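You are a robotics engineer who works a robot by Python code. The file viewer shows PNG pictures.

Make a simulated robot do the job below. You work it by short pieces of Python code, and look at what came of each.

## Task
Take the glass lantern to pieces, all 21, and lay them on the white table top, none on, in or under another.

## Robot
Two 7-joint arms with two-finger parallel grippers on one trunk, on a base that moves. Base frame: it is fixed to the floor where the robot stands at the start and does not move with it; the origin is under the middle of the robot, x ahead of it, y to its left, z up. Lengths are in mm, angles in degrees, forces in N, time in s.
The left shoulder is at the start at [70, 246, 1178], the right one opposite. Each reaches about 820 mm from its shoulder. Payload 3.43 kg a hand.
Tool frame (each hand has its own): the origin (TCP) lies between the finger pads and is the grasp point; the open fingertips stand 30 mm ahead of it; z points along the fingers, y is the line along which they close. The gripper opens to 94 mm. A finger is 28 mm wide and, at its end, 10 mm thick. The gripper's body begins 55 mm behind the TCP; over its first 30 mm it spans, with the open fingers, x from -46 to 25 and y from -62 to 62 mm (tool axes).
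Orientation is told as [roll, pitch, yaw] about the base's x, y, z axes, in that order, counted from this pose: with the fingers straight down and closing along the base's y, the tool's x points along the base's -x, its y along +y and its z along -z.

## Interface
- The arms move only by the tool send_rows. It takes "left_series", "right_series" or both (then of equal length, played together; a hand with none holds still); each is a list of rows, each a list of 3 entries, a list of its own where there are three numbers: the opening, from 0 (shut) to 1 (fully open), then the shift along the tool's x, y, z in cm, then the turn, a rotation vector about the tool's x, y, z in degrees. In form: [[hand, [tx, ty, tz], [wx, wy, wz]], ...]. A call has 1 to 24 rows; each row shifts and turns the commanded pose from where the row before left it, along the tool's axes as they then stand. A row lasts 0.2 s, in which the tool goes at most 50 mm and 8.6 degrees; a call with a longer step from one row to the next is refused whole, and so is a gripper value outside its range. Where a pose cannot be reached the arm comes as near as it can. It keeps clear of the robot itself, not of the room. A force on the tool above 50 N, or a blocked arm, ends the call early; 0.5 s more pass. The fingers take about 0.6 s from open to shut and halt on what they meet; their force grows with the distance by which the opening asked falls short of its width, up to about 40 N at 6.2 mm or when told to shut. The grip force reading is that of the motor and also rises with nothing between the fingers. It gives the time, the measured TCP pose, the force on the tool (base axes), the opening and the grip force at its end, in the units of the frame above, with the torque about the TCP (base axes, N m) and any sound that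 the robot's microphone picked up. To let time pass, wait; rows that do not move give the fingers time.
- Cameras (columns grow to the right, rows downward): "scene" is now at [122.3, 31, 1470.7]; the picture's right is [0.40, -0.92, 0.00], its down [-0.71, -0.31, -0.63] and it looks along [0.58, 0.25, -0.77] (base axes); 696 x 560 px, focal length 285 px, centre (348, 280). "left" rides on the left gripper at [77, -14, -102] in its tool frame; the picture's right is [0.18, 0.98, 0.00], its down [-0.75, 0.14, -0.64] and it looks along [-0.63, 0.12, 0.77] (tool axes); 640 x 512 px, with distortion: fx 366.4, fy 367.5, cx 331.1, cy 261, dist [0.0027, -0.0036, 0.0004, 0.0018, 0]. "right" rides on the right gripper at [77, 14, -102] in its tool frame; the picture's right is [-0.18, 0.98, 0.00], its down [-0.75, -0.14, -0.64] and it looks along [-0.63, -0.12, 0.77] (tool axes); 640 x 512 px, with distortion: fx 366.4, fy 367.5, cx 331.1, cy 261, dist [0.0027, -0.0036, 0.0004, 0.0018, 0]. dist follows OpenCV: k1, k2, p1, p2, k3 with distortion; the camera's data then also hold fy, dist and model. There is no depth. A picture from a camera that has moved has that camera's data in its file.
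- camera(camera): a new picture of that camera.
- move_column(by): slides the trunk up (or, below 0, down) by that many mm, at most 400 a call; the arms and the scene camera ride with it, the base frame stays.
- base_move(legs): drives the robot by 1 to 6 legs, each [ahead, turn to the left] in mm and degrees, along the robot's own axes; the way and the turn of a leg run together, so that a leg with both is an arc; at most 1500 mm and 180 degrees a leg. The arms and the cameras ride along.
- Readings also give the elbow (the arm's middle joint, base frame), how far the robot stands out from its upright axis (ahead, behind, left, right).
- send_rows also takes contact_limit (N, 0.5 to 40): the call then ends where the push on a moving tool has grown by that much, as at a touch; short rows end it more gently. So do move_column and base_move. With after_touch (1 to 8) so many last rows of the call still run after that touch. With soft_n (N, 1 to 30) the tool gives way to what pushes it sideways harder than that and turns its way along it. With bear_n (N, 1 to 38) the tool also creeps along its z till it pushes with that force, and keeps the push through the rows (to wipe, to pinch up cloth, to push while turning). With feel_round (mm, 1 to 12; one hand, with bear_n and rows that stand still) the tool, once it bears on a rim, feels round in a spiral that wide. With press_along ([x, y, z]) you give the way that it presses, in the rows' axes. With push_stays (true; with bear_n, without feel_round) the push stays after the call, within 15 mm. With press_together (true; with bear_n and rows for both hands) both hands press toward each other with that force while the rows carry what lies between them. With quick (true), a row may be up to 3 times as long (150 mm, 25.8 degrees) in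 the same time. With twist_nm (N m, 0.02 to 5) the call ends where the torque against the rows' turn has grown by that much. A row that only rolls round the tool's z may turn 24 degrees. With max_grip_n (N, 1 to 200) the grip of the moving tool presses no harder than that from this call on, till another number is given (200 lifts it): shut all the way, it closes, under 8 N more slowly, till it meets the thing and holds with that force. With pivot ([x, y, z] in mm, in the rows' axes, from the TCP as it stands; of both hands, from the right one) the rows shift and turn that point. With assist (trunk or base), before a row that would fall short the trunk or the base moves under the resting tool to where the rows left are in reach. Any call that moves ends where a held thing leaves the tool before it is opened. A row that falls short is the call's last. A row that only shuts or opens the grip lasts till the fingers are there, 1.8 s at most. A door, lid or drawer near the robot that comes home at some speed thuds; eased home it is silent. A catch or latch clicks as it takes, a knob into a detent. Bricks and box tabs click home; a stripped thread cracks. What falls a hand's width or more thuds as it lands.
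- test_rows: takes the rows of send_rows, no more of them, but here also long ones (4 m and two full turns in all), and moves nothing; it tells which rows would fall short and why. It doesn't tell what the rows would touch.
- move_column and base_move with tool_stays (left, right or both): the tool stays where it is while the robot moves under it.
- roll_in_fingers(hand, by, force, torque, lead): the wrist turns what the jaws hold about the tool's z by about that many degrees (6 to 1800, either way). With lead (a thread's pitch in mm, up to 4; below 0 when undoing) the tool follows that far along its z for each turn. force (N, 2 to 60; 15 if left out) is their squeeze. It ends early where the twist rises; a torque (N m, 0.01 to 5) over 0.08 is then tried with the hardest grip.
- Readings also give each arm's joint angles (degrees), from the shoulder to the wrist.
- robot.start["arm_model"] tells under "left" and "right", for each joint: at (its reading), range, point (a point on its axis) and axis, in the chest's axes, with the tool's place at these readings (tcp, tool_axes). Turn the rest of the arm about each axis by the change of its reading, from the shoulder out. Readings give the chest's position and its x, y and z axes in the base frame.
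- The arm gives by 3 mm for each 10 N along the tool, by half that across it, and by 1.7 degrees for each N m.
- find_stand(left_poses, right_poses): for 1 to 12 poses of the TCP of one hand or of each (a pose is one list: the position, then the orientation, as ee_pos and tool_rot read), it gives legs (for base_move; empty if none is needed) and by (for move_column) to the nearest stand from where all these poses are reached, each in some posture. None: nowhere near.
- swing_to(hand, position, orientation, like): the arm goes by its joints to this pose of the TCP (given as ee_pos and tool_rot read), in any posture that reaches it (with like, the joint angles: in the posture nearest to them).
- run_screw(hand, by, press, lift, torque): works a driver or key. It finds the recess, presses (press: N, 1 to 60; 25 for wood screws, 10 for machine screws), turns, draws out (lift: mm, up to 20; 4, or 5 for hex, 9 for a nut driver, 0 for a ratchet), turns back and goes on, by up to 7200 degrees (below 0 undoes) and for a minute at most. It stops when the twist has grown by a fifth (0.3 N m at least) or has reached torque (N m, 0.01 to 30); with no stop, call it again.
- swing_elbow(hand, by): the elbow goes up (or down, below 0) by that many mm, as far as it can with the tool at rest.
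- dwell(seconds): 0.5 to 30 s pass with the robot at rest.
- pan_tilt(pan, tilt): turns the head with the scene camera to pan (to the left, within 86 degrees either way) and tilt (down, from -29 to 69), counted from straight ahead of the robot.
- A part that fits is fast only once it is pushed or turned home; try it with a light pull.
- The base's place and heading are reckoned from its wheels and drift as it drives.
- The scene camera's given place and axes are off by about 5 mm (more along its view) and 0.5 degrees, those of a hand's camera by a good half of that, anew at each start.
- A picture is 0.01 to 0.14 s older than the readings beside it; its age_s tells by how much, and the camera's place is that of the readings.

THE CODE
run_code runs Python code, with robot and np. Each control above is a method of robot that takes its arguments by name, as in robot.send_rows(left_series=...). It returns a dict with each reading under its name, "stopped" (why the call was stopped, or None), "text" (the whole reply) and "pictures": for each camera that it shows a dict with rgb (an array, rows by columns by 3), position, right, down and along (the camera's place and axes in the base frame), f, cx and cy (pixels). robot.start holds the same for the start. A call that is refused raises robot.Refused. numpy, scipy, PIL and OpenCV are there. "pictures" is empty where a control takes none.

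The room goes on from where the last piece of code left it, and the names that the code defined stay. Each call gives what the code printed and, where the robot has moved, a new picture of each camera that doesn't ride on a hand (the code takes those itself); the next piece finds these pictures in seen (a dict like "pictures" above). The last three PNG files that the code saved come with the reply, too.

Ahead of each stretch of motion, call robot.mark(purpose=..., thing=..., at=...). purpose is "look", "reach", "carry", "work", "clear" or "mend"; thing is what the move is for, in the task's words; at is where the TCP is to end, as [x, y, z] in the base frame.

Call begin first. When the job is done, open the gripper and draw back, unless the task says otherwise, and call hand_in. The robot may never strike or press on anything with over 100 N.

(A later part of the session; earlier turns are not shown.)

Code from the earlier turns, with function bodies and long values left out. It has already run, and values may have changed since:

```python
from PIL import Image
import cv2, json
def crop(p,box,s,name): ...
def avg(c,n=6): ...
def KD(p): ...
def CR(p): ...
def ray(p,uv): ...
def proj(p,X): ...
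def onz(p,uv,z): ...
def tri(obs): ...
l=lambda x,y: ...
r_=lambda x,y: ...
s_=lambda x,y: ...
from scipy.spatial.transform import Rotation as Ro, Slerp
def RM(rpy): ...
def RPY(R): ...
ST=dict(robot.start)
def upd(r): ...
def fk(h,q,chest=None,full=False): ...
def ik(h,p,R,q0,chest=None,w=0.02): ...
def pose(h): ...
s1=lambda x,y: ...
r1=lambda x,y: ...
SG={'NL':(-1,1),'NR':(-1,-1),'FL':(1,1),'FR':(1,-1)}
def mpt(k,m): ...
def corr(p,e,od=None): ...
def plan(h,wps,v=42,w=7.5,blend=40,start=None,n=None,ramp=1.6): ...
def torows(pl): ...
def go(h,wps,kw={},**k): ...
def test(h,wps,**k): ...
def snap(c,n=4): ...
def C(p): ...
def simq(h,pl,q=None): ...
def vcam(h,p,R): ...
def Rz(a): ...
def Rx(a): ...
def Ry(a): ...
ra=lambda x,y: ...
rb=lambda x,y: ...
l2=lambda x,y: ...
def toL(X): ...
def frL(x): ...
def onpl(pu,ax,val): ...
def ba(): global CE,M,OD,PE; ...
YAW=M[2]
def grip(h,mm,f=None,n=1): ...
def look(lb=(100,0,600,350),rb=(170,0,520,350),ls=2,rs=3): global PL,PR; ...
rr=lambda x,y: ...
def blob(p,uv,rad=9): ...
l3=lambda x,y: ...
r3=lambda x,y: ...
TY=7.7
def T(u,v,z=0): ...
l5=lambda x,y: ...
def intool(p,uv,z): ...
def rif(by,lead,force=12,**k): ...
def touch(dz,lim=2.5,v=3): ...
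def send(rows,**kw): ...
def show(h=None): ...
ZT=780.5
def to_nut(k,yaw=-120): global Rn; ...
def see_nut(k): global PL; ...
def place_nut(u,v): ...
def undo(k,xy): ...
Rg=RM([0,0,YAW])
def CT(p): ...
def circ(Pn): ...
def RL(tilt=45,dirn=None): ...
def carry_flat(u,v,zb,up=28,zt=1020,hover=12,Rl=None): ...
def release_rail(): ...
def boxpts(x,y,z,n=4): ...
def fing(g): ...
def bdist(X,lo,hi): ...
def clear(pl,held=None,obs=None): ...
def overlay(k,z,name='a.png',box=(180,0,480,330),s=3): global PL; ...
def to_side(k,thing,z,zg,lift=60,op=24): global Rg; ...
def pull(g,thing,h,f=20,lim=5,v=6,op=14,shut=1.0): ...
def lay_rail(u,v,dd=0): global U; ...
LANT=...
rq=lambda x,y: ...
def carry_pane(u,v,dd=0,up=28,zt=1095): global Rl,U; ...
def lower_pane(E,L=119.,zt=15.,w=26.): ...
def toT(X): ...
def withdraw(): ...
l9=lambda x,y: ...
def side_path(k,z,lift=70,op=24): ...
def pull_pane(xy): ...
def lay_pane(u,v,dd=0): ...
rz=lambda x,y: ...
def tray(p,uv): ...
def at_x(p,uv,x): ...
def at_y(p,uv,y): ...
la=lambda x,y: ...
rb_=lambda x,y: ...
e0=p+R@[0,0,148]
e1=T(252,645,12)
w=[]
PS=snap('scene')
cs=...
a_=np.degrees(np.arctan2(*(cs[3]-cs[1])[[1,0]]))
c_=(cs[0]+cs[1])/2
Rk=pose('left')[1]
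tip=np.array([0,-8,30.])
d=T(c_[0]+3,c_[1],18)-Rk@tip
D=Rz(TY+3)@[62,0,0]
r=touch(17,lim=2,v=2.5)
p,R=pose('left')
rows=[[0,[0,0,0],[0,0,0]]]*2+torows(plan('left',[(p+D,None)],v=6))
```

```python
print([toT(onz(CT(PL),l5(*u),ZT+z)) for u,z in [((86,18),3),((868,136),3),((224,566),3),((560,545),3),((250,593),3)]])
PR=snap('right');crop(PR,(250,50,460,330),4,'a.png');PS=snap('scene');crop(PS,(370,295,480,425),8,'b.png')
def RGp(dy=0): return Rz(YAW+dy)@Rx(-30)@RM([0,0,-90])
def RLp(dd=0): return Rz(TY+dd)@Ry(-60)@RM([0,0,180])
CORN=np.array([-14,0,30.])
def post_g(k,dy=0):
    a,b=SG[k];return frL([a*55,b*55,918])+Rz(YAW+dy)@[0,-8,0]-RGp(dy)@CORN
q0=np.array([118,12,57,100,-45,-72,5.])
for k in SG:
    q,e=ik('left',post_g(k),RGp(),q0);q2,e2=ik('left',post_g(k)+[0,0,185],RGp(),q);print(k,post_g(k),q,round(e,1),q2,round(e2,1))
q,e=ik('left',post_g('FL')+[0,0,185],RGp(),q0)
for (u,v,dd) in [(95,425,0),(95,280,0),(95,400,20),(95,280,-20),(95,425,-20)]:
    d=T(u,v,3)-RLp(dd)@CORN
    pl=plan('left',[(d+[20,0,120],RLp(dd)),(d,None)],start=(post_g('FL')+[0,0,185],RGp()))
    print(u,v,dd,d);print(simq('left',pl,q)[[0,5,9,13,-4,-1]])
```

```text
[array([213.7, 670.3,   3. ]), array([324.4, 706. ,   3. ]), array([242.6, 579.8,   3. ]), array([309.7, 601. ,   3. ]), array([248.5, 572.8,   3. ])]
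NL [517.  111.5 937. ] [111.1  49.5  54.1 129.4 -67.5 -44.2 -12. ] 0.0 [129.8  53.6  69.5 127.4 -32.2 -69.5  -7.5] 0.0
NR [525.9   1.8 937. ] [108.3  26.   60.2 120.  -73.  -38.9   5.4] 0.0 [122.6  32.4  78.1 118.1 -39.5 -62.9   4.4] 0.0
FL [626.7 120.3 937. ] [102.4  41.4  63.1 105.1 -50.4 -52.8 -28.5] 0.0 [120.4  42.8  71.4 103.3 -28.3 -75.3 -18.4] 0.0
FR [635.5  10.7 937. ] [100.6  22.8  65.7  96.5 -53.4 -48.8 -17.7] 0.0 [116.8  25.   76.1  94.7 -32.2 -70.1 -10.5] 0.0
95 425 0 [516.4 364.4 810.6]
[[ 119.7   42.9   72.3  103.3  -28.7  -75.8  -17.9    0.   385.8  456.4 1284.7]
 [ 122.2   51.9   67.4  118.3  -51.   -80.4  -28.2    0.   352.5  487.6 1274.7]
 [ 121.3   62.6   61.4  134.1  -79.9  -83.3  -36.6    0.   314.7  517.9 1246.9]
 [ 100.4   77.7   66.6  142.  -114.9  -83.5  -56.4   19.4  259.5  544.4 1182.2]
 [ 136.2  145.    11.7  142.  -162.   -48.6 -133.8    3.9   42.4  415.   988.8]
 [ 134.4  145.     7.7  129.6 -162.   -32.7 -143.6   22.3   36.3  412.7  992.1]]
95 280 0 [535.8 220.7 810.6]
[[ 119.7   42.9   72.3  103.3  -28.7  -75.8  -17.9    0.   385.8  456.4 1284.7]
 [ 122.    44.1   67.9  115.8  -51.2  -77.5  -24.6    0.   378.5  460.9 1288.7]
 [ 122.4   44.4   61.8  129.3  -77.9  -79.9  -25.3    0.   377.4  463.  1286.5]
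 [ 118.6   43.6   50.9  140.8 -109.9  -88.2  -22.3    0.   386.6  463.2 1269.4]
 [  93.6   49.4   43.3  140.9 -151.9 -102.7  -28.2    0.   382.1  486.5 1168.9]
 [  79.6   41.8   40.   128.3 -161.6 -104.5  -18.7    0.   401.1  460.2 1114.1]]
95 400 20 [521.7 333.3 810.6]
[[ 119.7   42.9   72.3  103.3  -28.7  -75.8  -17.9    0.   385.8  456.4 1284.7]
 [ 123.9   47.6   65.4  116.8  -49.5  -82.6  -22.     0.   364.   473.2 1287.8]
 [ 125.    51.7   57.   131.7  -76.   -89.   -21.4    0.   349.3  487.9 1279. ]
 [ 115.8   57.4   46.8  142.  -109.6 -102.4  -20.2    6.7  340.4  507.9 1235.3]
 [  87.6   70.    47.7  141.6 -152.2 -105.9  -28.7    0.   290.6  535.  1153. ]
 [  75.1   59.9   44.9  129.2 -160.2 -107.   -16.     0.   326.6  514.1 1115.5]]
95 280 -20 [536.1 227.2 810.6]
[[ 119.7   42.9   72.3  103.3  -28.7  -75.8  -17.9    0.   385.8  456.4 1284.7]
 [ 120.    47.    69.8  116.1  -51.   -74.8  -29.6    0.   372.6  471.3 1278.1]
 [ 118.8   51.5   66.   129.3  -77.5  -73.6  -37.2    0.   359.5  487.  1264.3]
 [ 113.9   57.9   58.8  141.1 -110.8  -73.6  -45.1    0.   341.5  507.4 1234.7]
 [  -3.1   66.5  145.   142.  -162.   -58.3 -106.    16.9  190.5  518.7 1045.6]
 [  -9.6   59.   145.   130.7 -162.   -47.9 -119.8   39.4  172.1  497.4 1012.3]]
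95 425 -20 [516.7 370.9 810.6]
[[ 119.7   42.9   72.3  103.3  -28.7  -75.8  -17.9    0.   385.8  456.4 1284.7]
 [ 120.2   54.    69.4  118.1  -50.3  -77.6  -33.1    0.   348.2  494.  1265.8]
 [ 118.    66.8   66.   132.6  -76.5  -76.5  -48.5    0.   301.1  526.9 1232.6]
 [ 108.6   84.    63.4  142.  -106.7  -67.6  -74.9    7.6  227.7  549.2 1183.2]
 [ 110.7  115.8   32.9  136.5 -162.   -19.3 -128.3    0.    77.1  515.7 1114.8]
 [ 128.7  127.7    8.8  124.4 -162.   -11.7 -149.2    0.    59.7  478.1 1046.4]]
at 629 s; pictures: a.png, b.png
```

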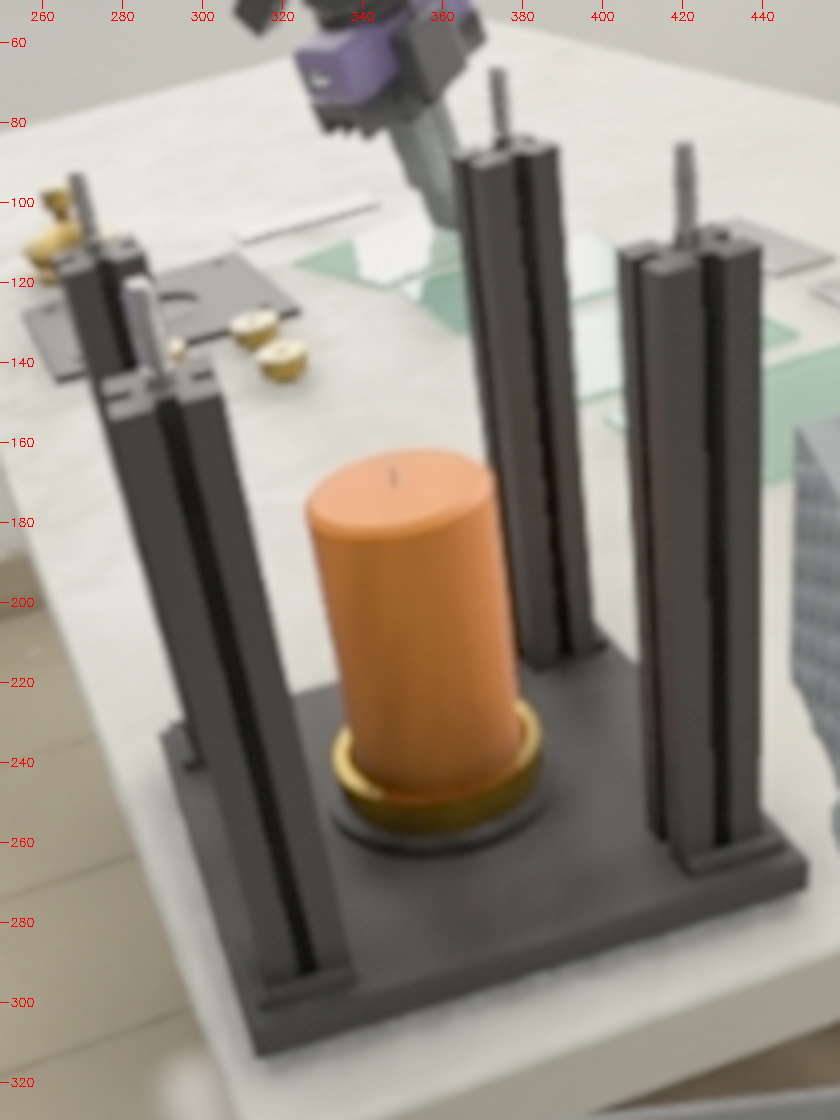

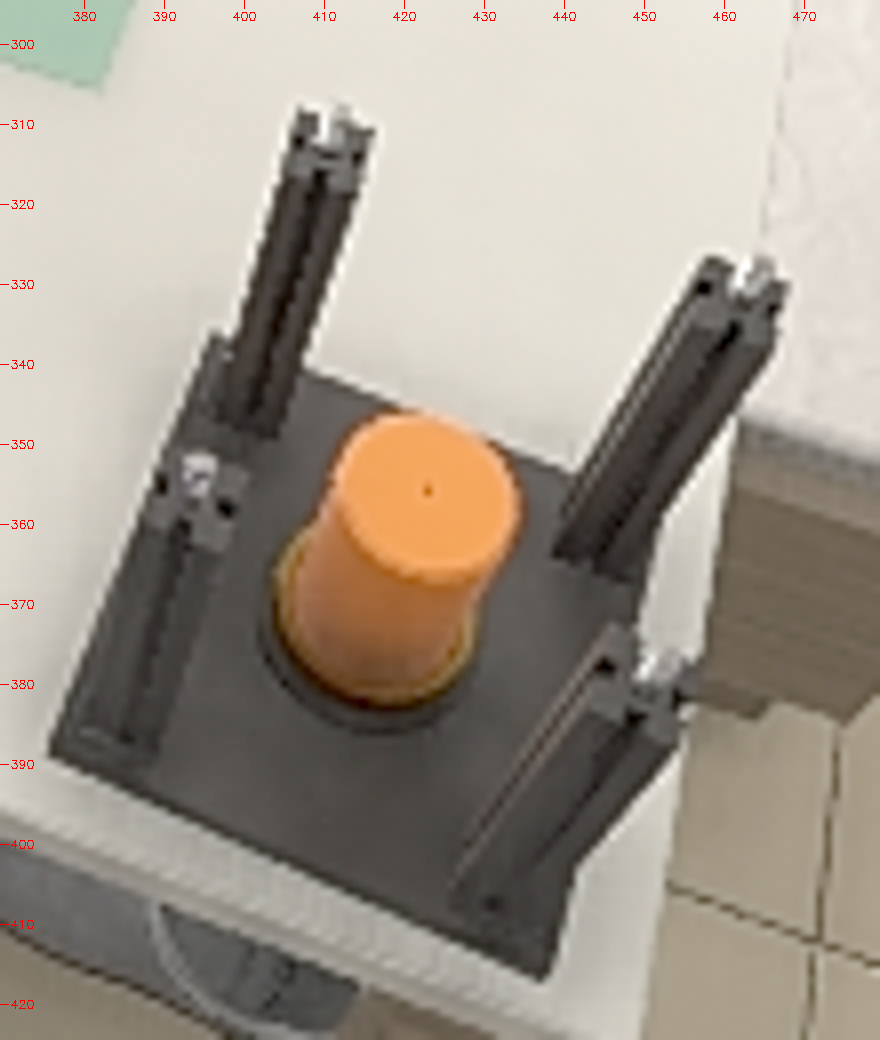

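```python
GT=33
def RGp(dy=0): return Rz(YAW+dy)@Ry(-GT)@RM([0,0,0])
def RLp(dd=0): return Rz(TY+90+dd)@Ry(90-GT)@RM([0,0,0])
def post_g(k,dy=0,zc=917):
    a,b=SG[k];return frL([a*55,b*55,zc])+Rz(YAW+dy)@[7.5,0,0]-RGp(dy)@CORN
print(np.round(RGp(),2).tolist(),np.round(RLp(),2).tolist())
q0=np.array([130,12,45,110,-39,-59,83.])
LANT=[((-25,-25,780),(25,25,888))]+LANT[1:]
for k in SG:
    q,e=ik('left',post_g(k),RGp(),q0);q2,e2=ik('left',post_g(k)+[0,0,185],RGp(),q);print(k,post_g(k),q,round(e,1),q2,round(e2,1),clear([(post_g(k),RGp(),.45)])[0])
q,e=ik('left',post_g('FL')+[0,0,185],RGp(),q0)
for (u,v,dd) in [(55,345,0),(205,345,0)]:
    d=T(u,v,3)-RLp(dd)@CORN
    pl=plan('left',[(d+[0,0,120],RLp(dd)),(d,None)],start=(post_g('FL')+[0,0,185],RGp()))
    print(u,v,dd,d,clear(pl)[1][-1]);print(simq('left',pl,q)[[0,5,9,13,-4,-1]])
```

```text
[[-0.84, -0.08, 0.54], [-0.07, 1.0, 0.04], [-0.54, 0.0, -0.84]] [[0.07, -0.99, 0.11], [-0.54, -0.13, -0.83], [0.84, 0.0, -0.54]]
NL [498.   90.8 934.5] [126.9   9.6  50.5 139.2 -99.2 -73.  154.8] 0.0 [143.4  30.4  73.  138.  -57.9 -85.6 127.6] 0.0 [44.]
NR [506.9 -18.9 934.5] [136.6 -16.7  56.6 120.9 -82.9 -59.4 151.7] 0.0 [147.3   5.5  74.3 119.9 -52.2 -78.7 129.1] 0.0 [44.]
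FL [607.7  99.6 934.5] [124.2  13.   45.8 121.7 -99.6 -61.3 132.5] 0.0 [140.5  26.4  62.  120.7 -64.6 -75.9 109.7] 0.0 [11.]
FR [616.5 -10.1 934.5] [130.7 -14.   46.5 105.4 -82.1 -50.9 131. ] 0.0 [143.1   2.8  62.7 104.4 -55.2 -70.6 111. ] 0.0 [11.]
55 345 0 [503.9 299.6 811.6] 22.0
[[ 157.7   14.9   47.3  120.7  -56.2  -55.2   98.8    0.   320.7  325.6 1434. ]
 [ 153.6   29.8   39.   126.   -47.6  -50.4  101.8    0.   322.2  400.6 1400.9]
 [ 149.4   46.8   30.1  127.6  -39.   -48.8  101.     0.   306.9  472.7 1344.5]
 [ 146.7   66.    19.9  125.8  -29.9  -51.6   99.4    0.   265.3  528.2 1268.6]
 [ 134.6   85.9   13.6  115.3  -16.2  -56.8   92.4    0.   209.9  550.4 1176.7]
 [ 100.9   70.8   29.4  103.7    5.   -48.6   63.4    0.   283.4  538.3 1173. ]]
205 345 0 [652.6 319.7 811.6] 22.0
[[ 157.7   14.9   47.3  120.7  -56.2  -55.2   98.8    0.   320.7  325.6 1434. ]
 [ 148.1   28.6   39.9  117.7  -46.2  -52.2   97.3    0.   344.7  397.3 1389.2]
 [ 137.7   42.    37.1  110.9  -32.6  -53.6   93.9    0.   350.5  456.6 1330. ]
 [ 125.2   52.8   38.2  101.   -15.4  -58.    90.9    0.   344.8  495.3 1268.1]
 [ 100.7   56.6   44.4   81.3   11.9  -67.    85.3    0.   352.8  507.  1189.9]
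 [  84.5   49.2   48.5   68.5   18.2  -67.3   74.6    0.   380.8  484.3 1138.6]]
at 629 s; pictures: none, as the robot has not moved
```

```python
def tlong(seq):
    pl=[pose('left')+(0.5,)]+[(np.array(a,float),b,0.5) for a,b in seq];print(robot.test_rows(left_series=torows(pl))['text'])
p,R=pose('left')
for k,u in (('NL',60),('NR',110),('FL',160),('FR',208)):
    g=post_g(k);d=T(u,345,3)-RLp()@CORN
    tlong([(p+[0,0,70],R),(g+[0,0,90],RGp()),(g,RGp()),(g+[0,0,90],RGp()),(g+[0,0,200],RGp()),(d+[0,0,150],RLp()),(d,RLp())])
```

```text
left hand would fall short: row 2 (row 2: joint 4 at its end (1 is at the shoulder); short by 96.0 mm and 12.0 degrees; another posture of the arm reaches the last pose; with assist the robot looks for a place from which the rows are in reach)
every row is in reach
every row is in reach
every row is in reach
at 629 s; pictures: scene
```

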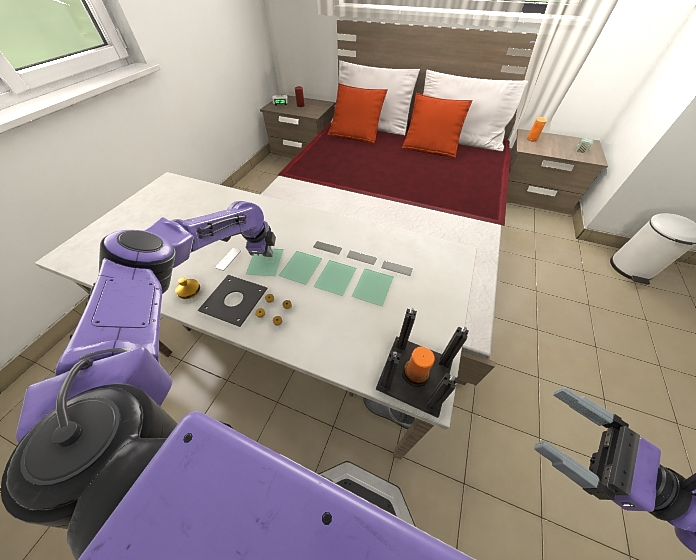

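```python
def to_post(k,dy=0,via=None,lift=70):
    global Rg
    Rg=RGp(dy);g=post_g(k,dy);p,R=pose('left')
    Rm=Slerp([0,1],Ro.from_matrix([R,Rg]))(0.55).as_matrix()
    mid=np.array([(p[0]+g[0])/2+15,max((p[1]+g[1])/2,min(p[1]-30,220)),1030]) if via is None else via
    w=[(p+[0,0,lift],None),(mid,Rm,42),(g+[0,0,88],Rg),(g+[0,0,38],Rg)]
    pl=plan('left',w,v=46,w=8.2);c=clear(pl);print(c[[0,2]])
    t=robot.test_rows(left_series=torows(pl)[:24])['text'];assert 'every row' in t,t
    assert c[0].min()>20 and c[2].min()>6
    robot.mark(purpose="reach",thing="lantern post",at=g.tolist())
    r=send({'left':torows(pl)},max_grip_n=200);show('left');assert not r['stopped']
    post_view(k,dy)
def post_view(k,dy=0):
    box=(220,100,440,320);s=4
    look(lb=box,ls=s,rb=(180,0,460,200),rs=4);a=np.array(Image.open('a.png'));c=frL([SG[k][0]*55,SG[k][1]*55,943.5])
    Q=[c+Rz(YAW+dy)@[i*11,j*11,0] for i,j in((1,1),(1,-1),(-1,-1),(-1,1))]
    uv=((proj(CT(PL),Q)-box[:2]+.5)*s).round().astype(np.int32);cv2.polylines(a,[uv],True,(255,0,0),1)
    for q in Q[2:]:
        uv=((proj(CT(PL),[q,q-[0,0,100]])-box[:2]+.5)*s).round().astype(np.int32);cv2.polylines(a,[uv],False,(255,0,0),1)
    Image.fromarray(a).save('a.png')
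to_post('FL')
```

```text
[[400. 401. 399. 373. 337. 303. 274. 247. 223. 196. 164. 133. 110.  86.  80.  54.  43.]
 [471. 471. 468. 437. 396. 357. 317. 277. 240. 202. 161. 119.  76.  37.  25.  15.  11.]]
left t 633.0 p [607.3, 98.1, 970.7] rot [0.0, -33.3, 4.3] F [-0.3, 0.2, -0.3] T [0.03, -0.02, -0.01] w 41.4 g 0.0 q [115.  25.  60. 124. -94. -78. 127.]
at 633 s; pictures: scene, b.png, a.png
```

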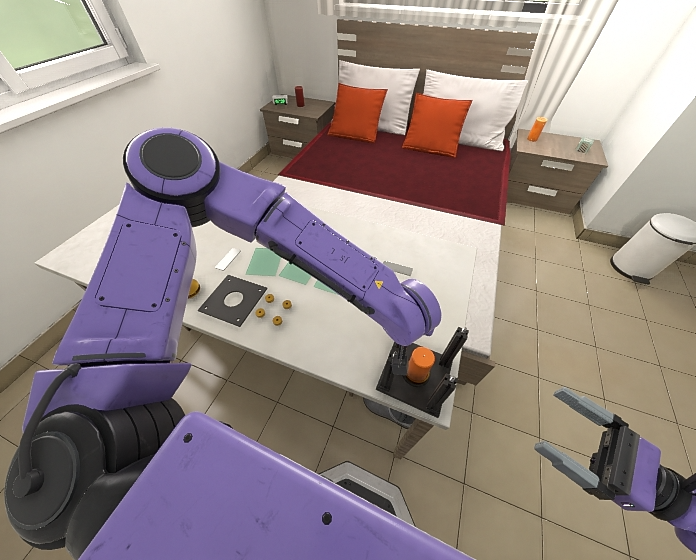

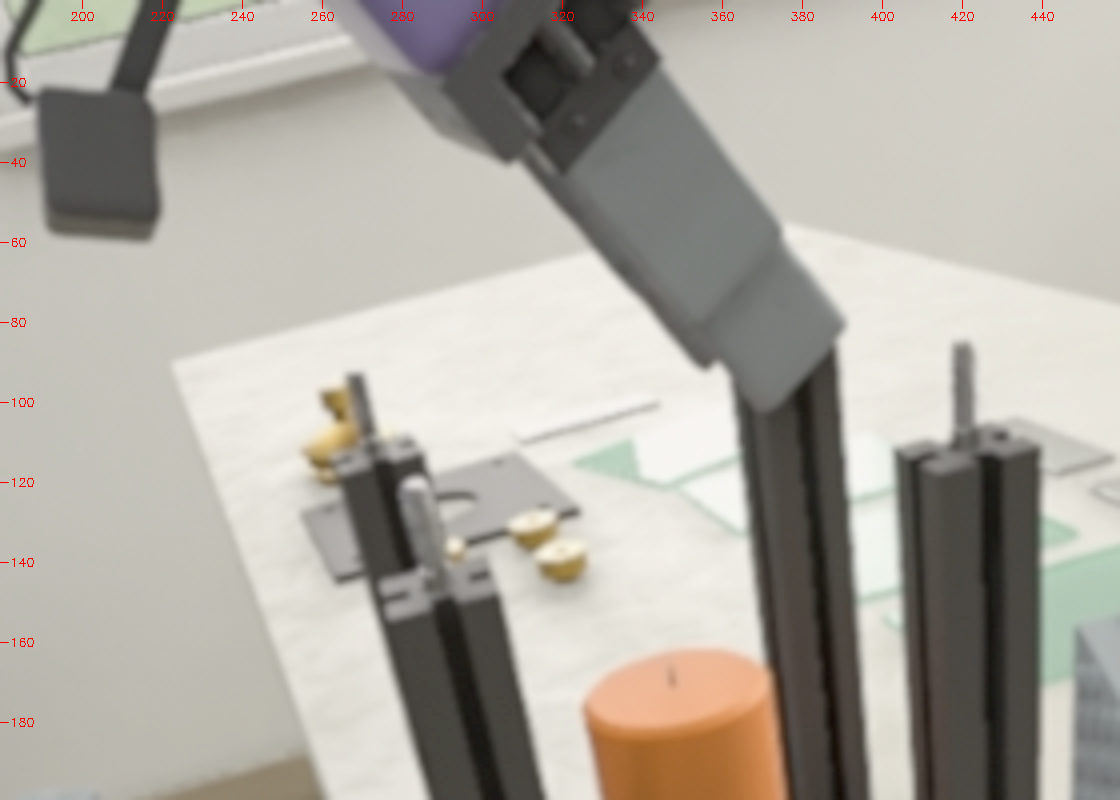

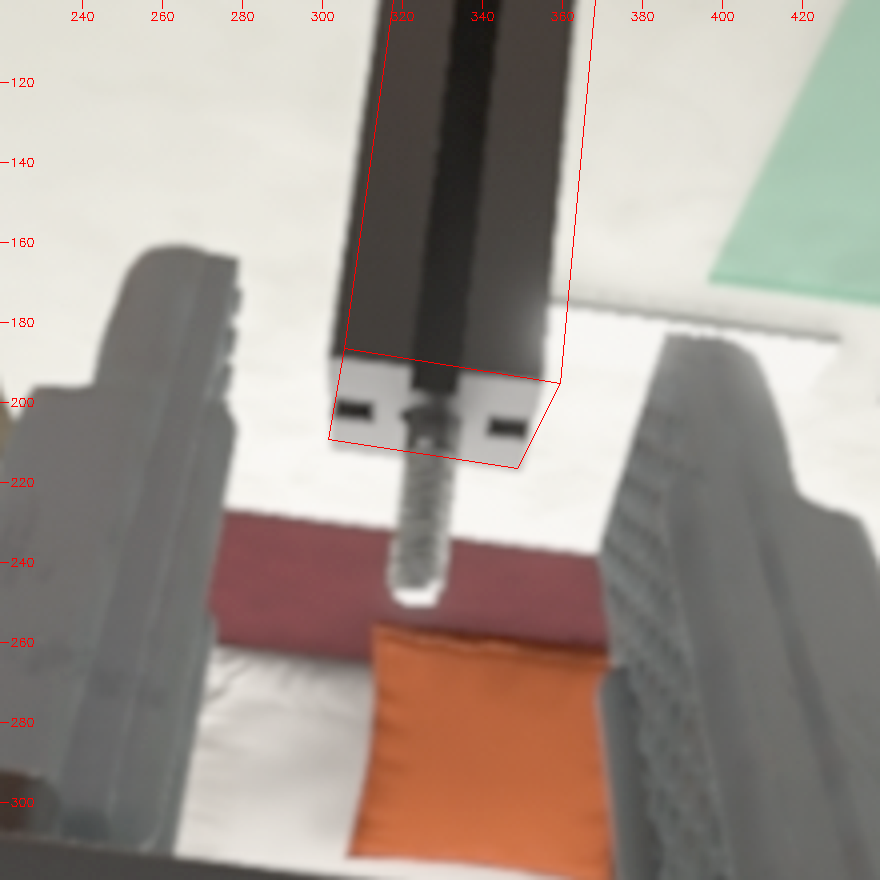

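```python
def grab_post(k,off,h,dy=0):
    g=post_g(k,dy)+Rz(YAW)@[off[0],off[1],0]
    go('left',[(g,Rg,32)],v=14);show('left')
    grip('left',0,200);show('left')
    assert 17<ST['left_width']<25
    pg=pose('left')[0]
    robot.mark(purpose="carry",thing="lantern post",at=(pg+[0,0,180]).tolist())
    r=go('left',[(pg+[0,0,h],None)],kw=dict(contact_limit=4.5),v=9);show('left')
    return pg
pg=grab_post('FL',(0,-.7),70)
look(lb=(220,0,440,320),ls=3,rb=(240,0,460,320),rs=3)
```

```text
left t 634.3 p [608.0, 102.3, 934.5] rot [0.0, -32.6, 4.8] F [0.1, -0.9, -0.3] T [0.01, -0.01, 0.04] w 32.8 g 0.1 q [ 112.   24.   56.  122. -100.  -76.  129.] 
left t 634.8 p [608.8, 101.1, 935.7] rot [-0.2, -32.6, 4.9] F [-0.4, -2.9, 0.4] T [-0.02, 0.04, 0.01] w 25.4 g 40.3 q [ 112.   23.   56.  122. -100.  -76.  129.] 
Traceback (most recent call last):
  File "code78", line 10, in <module>
    pg=grab_post('FL',(0,-.7),70)
  File "code78", line 5, in grab_post
    assert 17<ST['left_width']<25
           ^^^^^^^^^^^^^^^^^^^^^^
AssertionError
at 635 s; pictures: scene
```

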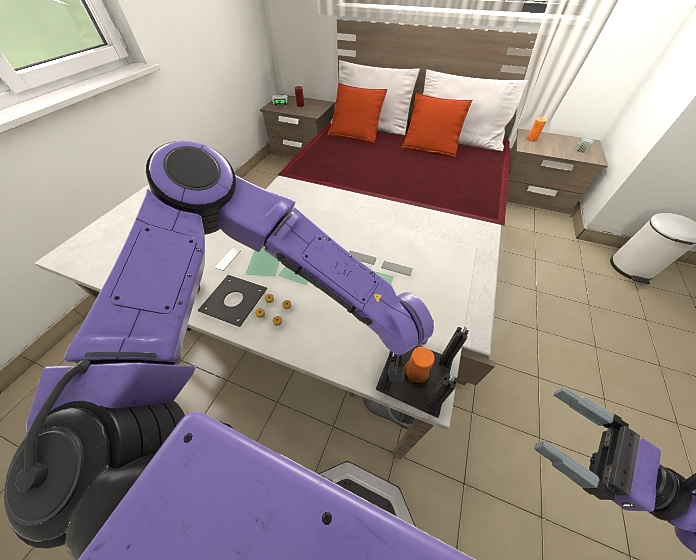

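```python
look(lb=(250,130,410,320),ls=5,rb=(330,40,420,160),rs=8)
```

```text
at 635 s; pictures: a.png, b.png
```

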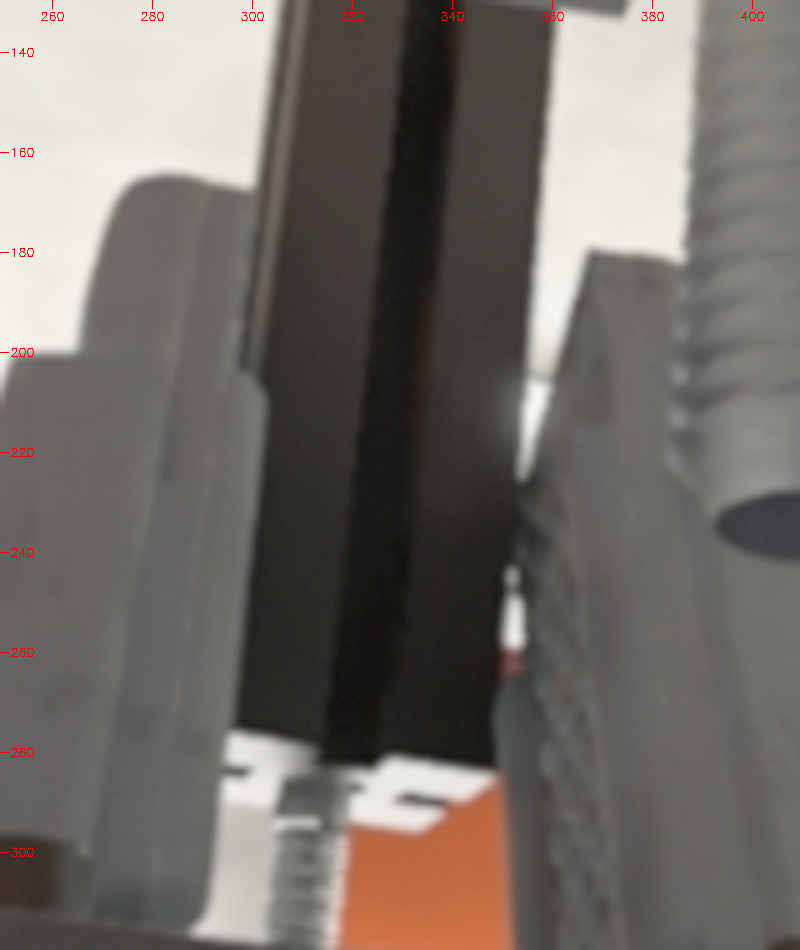

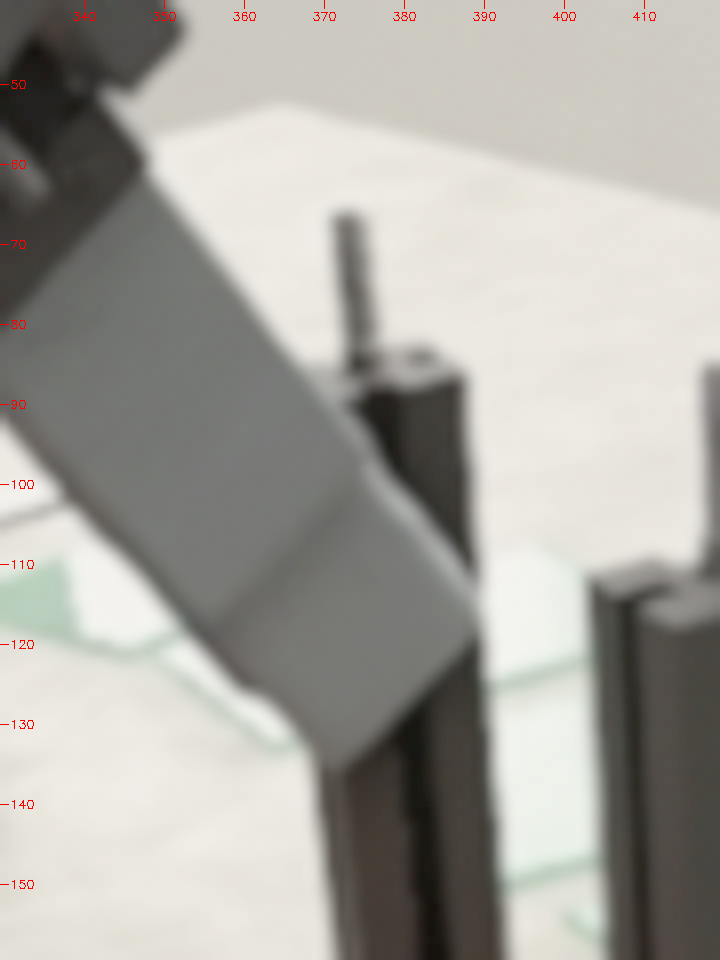

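```python
def post_g(k,dy=0,zc=929.5):
    a,b=SG[k];return frL([a*55,b*55,zc])+Rz(YAW+dy)@[7.5,0,0]-RGp(dy)@CORN
g=post_g('FL')+[0,-.6,0]
robot.mark(purpose="mend",thing="lantern post",at=g.tolist())
grip('left',32)
go('left',[(g,Rg)],v=10);show('left')
grip('left',0,200);show('left')
look(lb=(250,130,410,320),ls=5,rb=(330,40,420,160),rs=8)
```

```text
left t 636.4 p [608.0, 99.2, 947.8] rot [0.0, -33.1, 4.7] F [0.3, 0.0, 0.2] T [0.01, 0.0, -0.02] w 31.5 g 0.0 q [113.  24.  58. 122. -98. -77. 129.] 
left t 637.0 p [608.2, 99.4, 947.8] rot [0.1, -33.1, 4.3] F [0.1, 1.5, 1.2] T [0.03, -0.05, 0.02] w 21.7 g 40.1 q [113.  24.  58. 122. -98. -77. 128.]
at 637 s; pictures: scene, a.png, b.png
```

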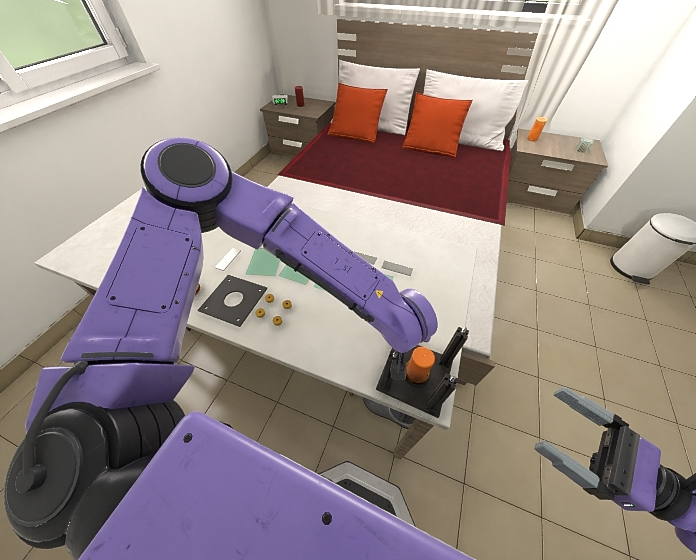

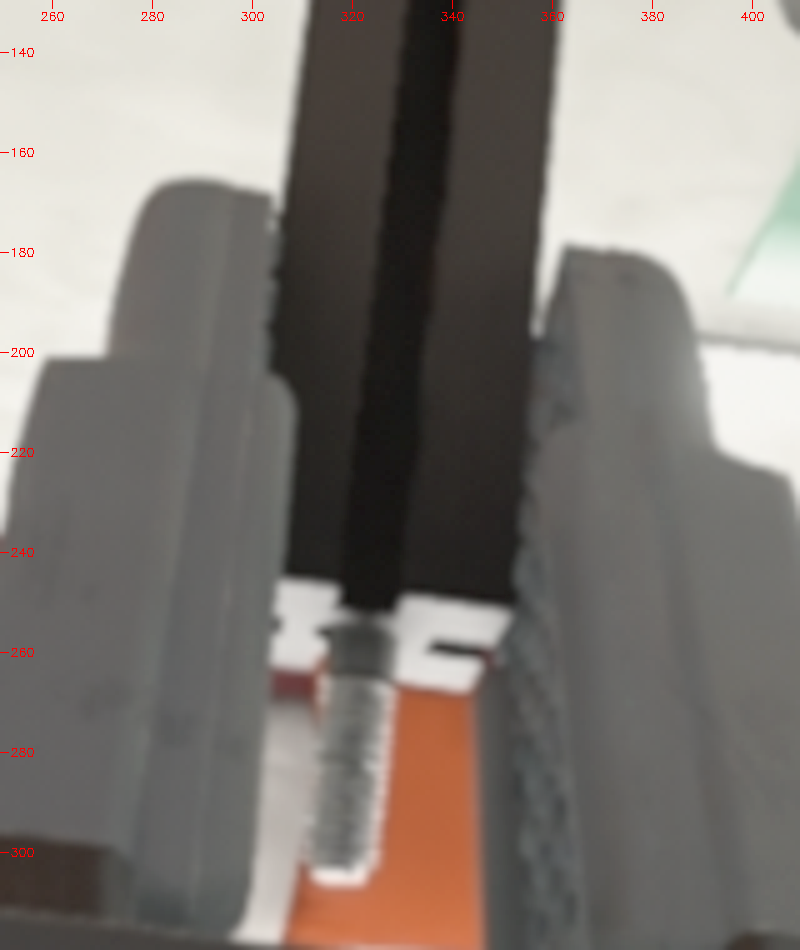

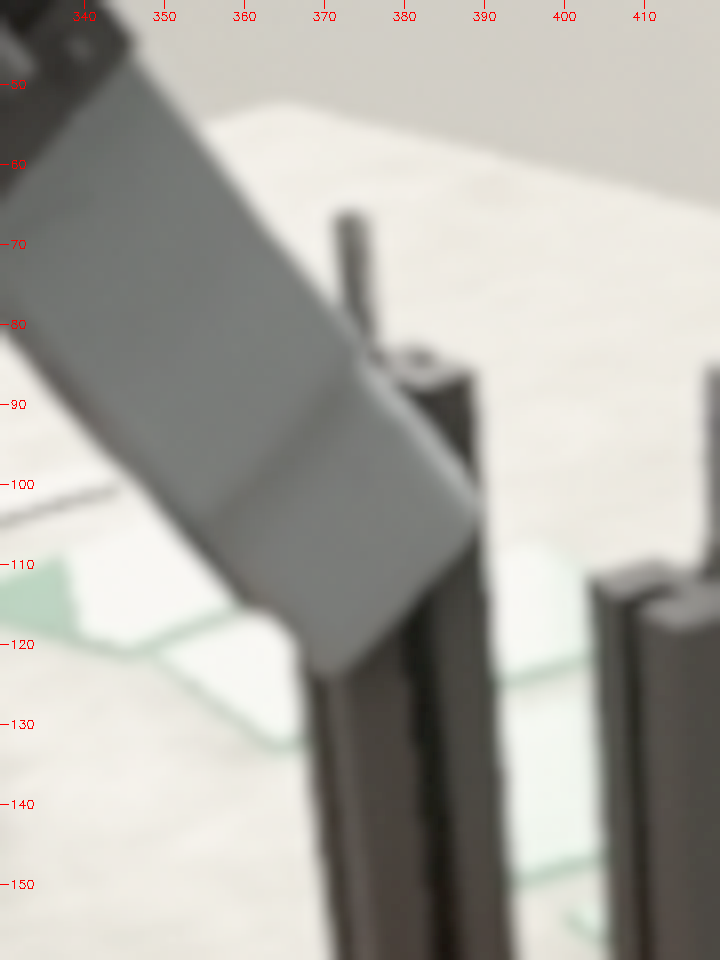

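```python
pg=pose('left')[0]
robot.mark(purpose="carry",thing="lantern post",at=(pg+[0,0,180]).tolist())
r=go('left',[(pg+[0,0,180],None)],kw=dict(contact_limit=4.5),v=9);show('left')
look(lb=(220,0,440,320),ls=3,rb=(240,0,460,320),rs=3)
```

```text
left t 644.8 p [605.5, 98.9, 1126.9] rot [0.0, -32.9, 4.3] F [0.6, 0.2, -1.5] T [0.02, 0.0, 0.0] w 21.4 g 39.6 q [132.  30.  72. 121. -65. -87. 113.]
at 645 s; pictures: scene, a.png, b.png
```

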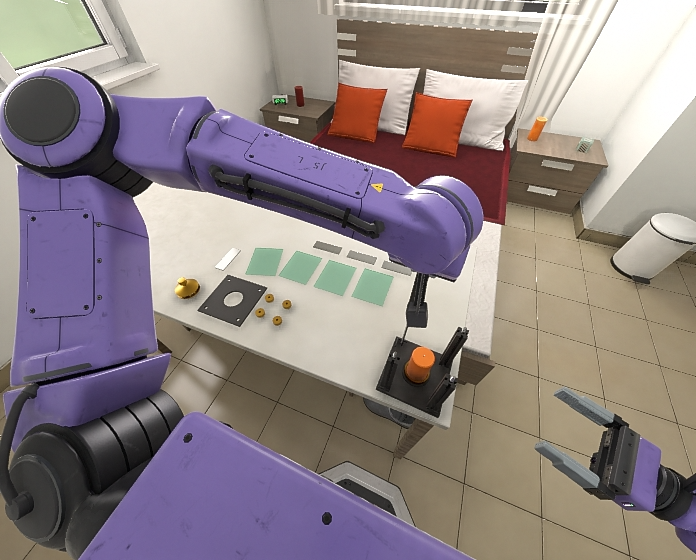

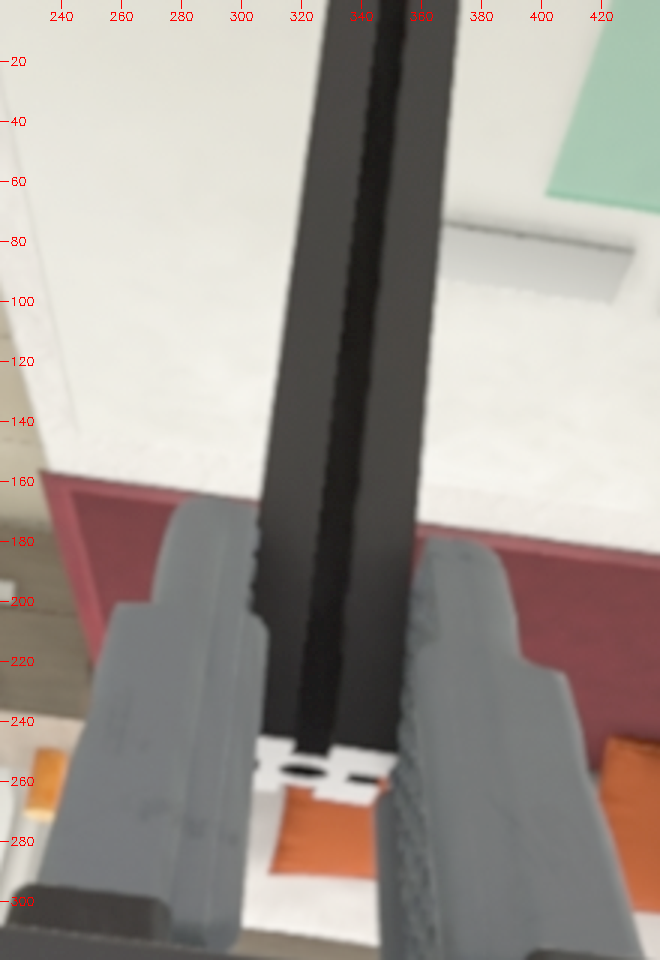

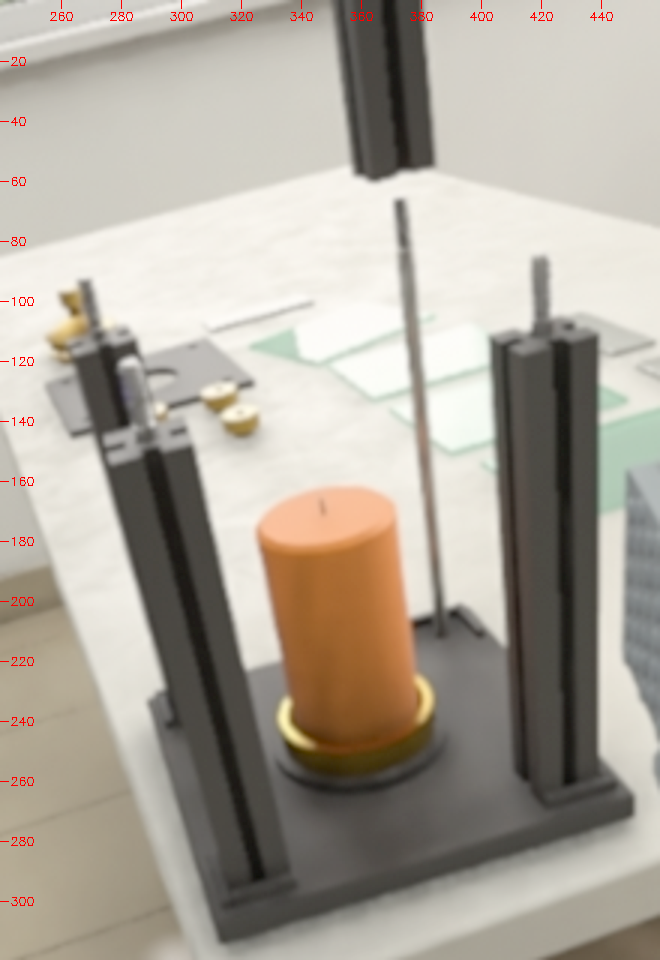

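```python
POST=(boxpts((-11,11),(-11,11),(-140,14),2)[:0]);
POST=np.array([[a-7.5,b,z] for a in(-11,11) for b in(-11,11) for z in np.linspace(-140,14,16)])@Rz(YAW).T@RGp()+CORN
gone=set()
def setL():
    global LANT
    LANT=[((-75,-75,780),(75,75,796))]+([((-25,-25,780),(25,25,888))] if 'candle' not in gone else [])+[((a*55-11,b*55-11,780),(a*55+11,b*55+11,944)) for k,(a,b) in SG.items() if k not in gone]+[((a*55-4,b*55-4,780),(a*55+4,b*55+4,963)) for a,b in SG.values()]
def lay_post(k,u,v=352):
    gone.add(k);setL()
    assert 19<ST['left_width']<23 and not ST['stopped']
    p,R=pose('left');Rl=RLp();d=T(u,v,3.5+13)-Rl@CORN;sl=Slerp([0,1],Ro.from_matrix([R,Rl]))
    w=[(p+[0,0,22],None),([(p[0]+d[0])/2+5,235,1135],sl(.35).as_matrix()),(d+[0,0,70],Rl),(d,None)]
    pl=plan('left',w,w=8);c=clear(pl,POST);print(c[[0,4,5]])
    assert c[0].min()>20 and c[4][2:].min()>14
    t=robot.test_rows(left_series=torows(pl)[:24])['text'];assert 'every row' in t,t
    robot.mark(purpose="carry",thing="lantern post",at=(d-[0,0,13]).tolist())
    r=send({'left':torows(pl)});show('left');assert not r['stopped']
    r=go('left',[(d-[0,0,19],Rl)],v=2.5,kw=dict(contact_limit=3));show('left')
    tp,tR=pose('left');print('corner',toT(tp+tR@CORN))
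    look(lb=(160,0,500,320),ls=3,rb=(240,60,460,250),rs=4)
lay_post('FL',203)
```

```text
[[182. 194. 209. 217. 227. 239. 247. 247. 236. 226. 219. 215. 214. 217. 223. 226. 233. 235. 231. 231.]
 [ 10.  21.  25.  26.  32.  42.  53.  55.  48.  41.  37.  36.  36.  39.  46.  50.  60.  66.  49.  48.]
 [189. 202. 206. 203. 202. 202. 203. 197. 182. 167. 154. 143. 133. 123. 113. 103.  92.  62.  26.  13.]]
left t 649.1 p [650.8, 327.7, 828.3] rot [-0.7, 56.6, 97.3] F [0.1, -0.3, -0.8] T [0.08, 0.07, 0.02] w 21.4 g 40.0 q [ 77.  56.  66.  71.   3. -68.  84.] 
>> ["stopped in row 10 (left hand): the force on the tool changed by as much as was asked; the commanded pose now lies on the row's line, as far along as t"]
left t 651.5 p [652.0, 325.9, 811.3] rot [-0.3, 57.5, 97.5] F [0.2, -1.0, 0.6] T [-0.01, 0.01, 0.0] w 21.4 g 40.1 q [ 74.  54.  66.  68.   5. -69.  82.] STOP
corner [205.3 350.9   2.9]
at 652 s; pictures: scene, a.png, b.png
```

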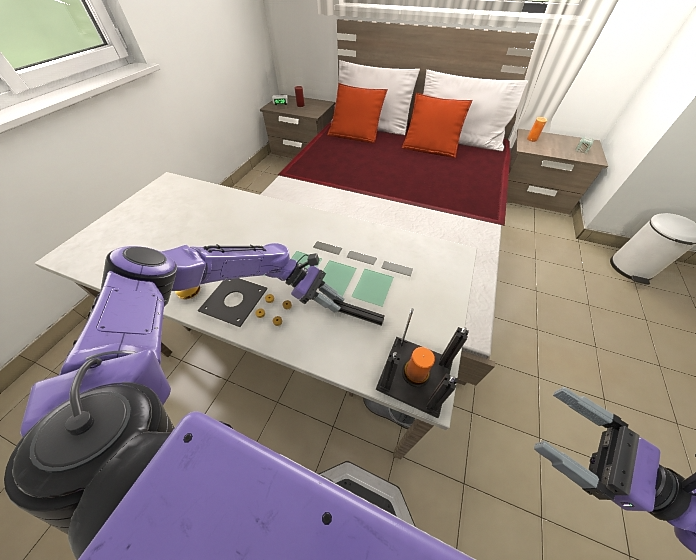

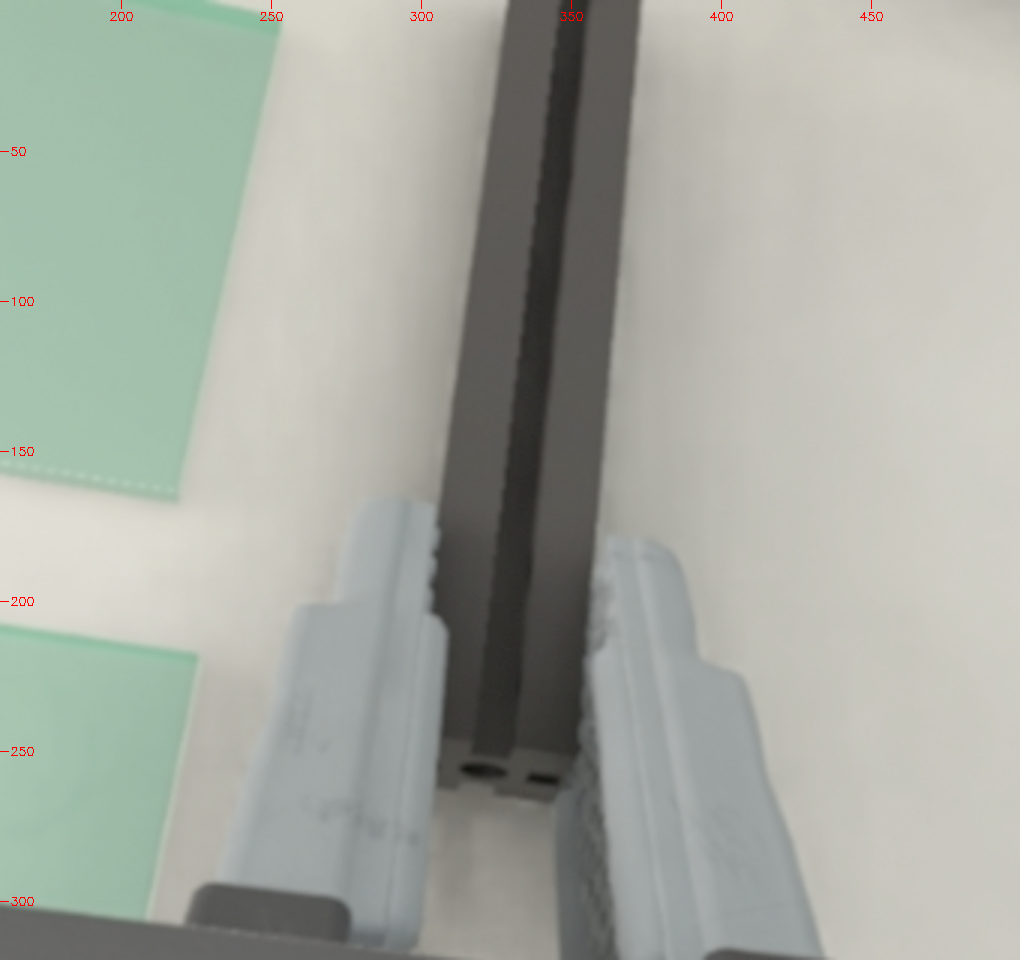

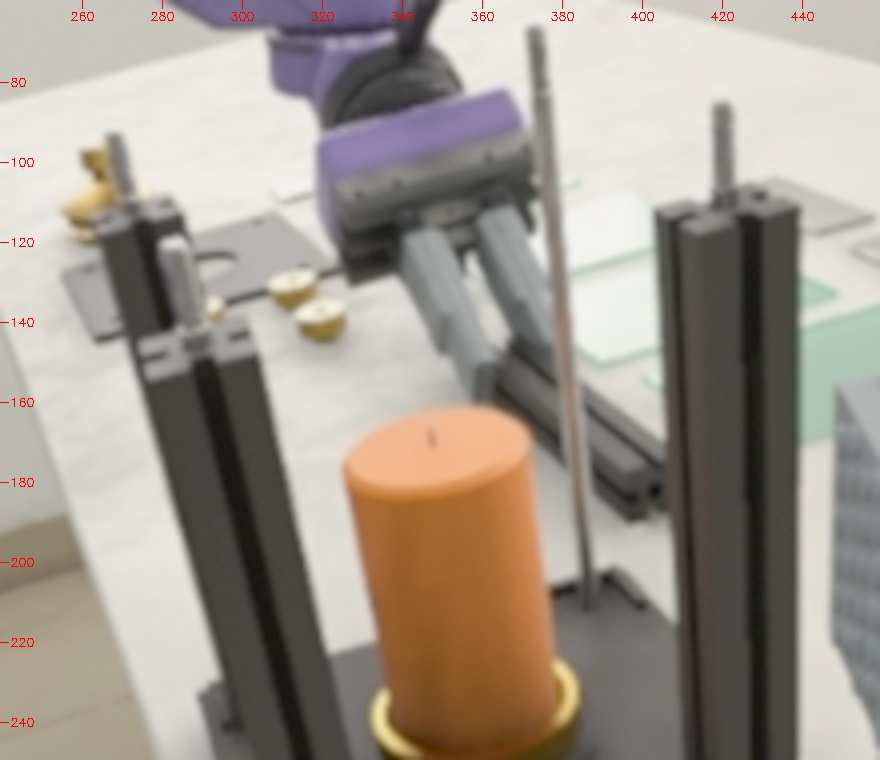

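```python
def let_go(thing,mm):
    robot.mark(purpose="clear",thing=thing,at=(pose('left')[0]+[0,0,70]).tolist());grip('left',mm)
def to_post(k,dy=0,via=None,lift=70):
    global Rg
    Rg=RGp(dy);g=post_g(k,dy);p,R=pose('left')
    Rm=Slerp([0,1],Ro.from_matrix([R,Rg]))(0.55).as_matrix()
    mid=np.array([(p[0]+g[0])/2+15,max((p[1]+g[1])/2,min(p[1]-30,220)),1035]) if via is None else via
    w=[(p+[0,0,lift],None),(mid,Rm,42),(g+[0,0,85],Rg),(g+[0,0,26],Rg)]
    pl=plan('left',w,v=46,w=8.2);c=clear(pl);print(c[[0,2]])
    t=robot.test_rows(left_series=torows(pl)[:24])['text'];assert 'every row' in t,t
    assert c[0].min()>20 and c[2].min()>6
    robot.mark(purpose="reach",thing="lantern post",at=g.tolist())
    r=send({'left':torows(pl)});show('left');assert not r['stopped']
    post_view(k,dy)
let_go('lantern post',34)
to_post('FR')
```

```text
[[232. 232. 233. 221. 207. 195. 186. 180. 172. 167. 165. 153. 135. 124. 118. 112. 102.  87.  54.  43.]
 [168. 170. 179. 174. 164. 154. 141. 127. 115. 106.  99.  82.  59.  47.  34.  34.  40.  33.  15.  11.]]
left t 656.5 p [613.2, -12.3, 972.5] rot [0.1, -32.7, 4.4] F [-1.0, -0.4, -0.4] T [0.01, 0.0, -0.04] w 40.6 g 0.0 q [121.  -1.  59. 107. -82. -71. 130.]
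at 656 s; pictures: scene, b.png, a.png
```

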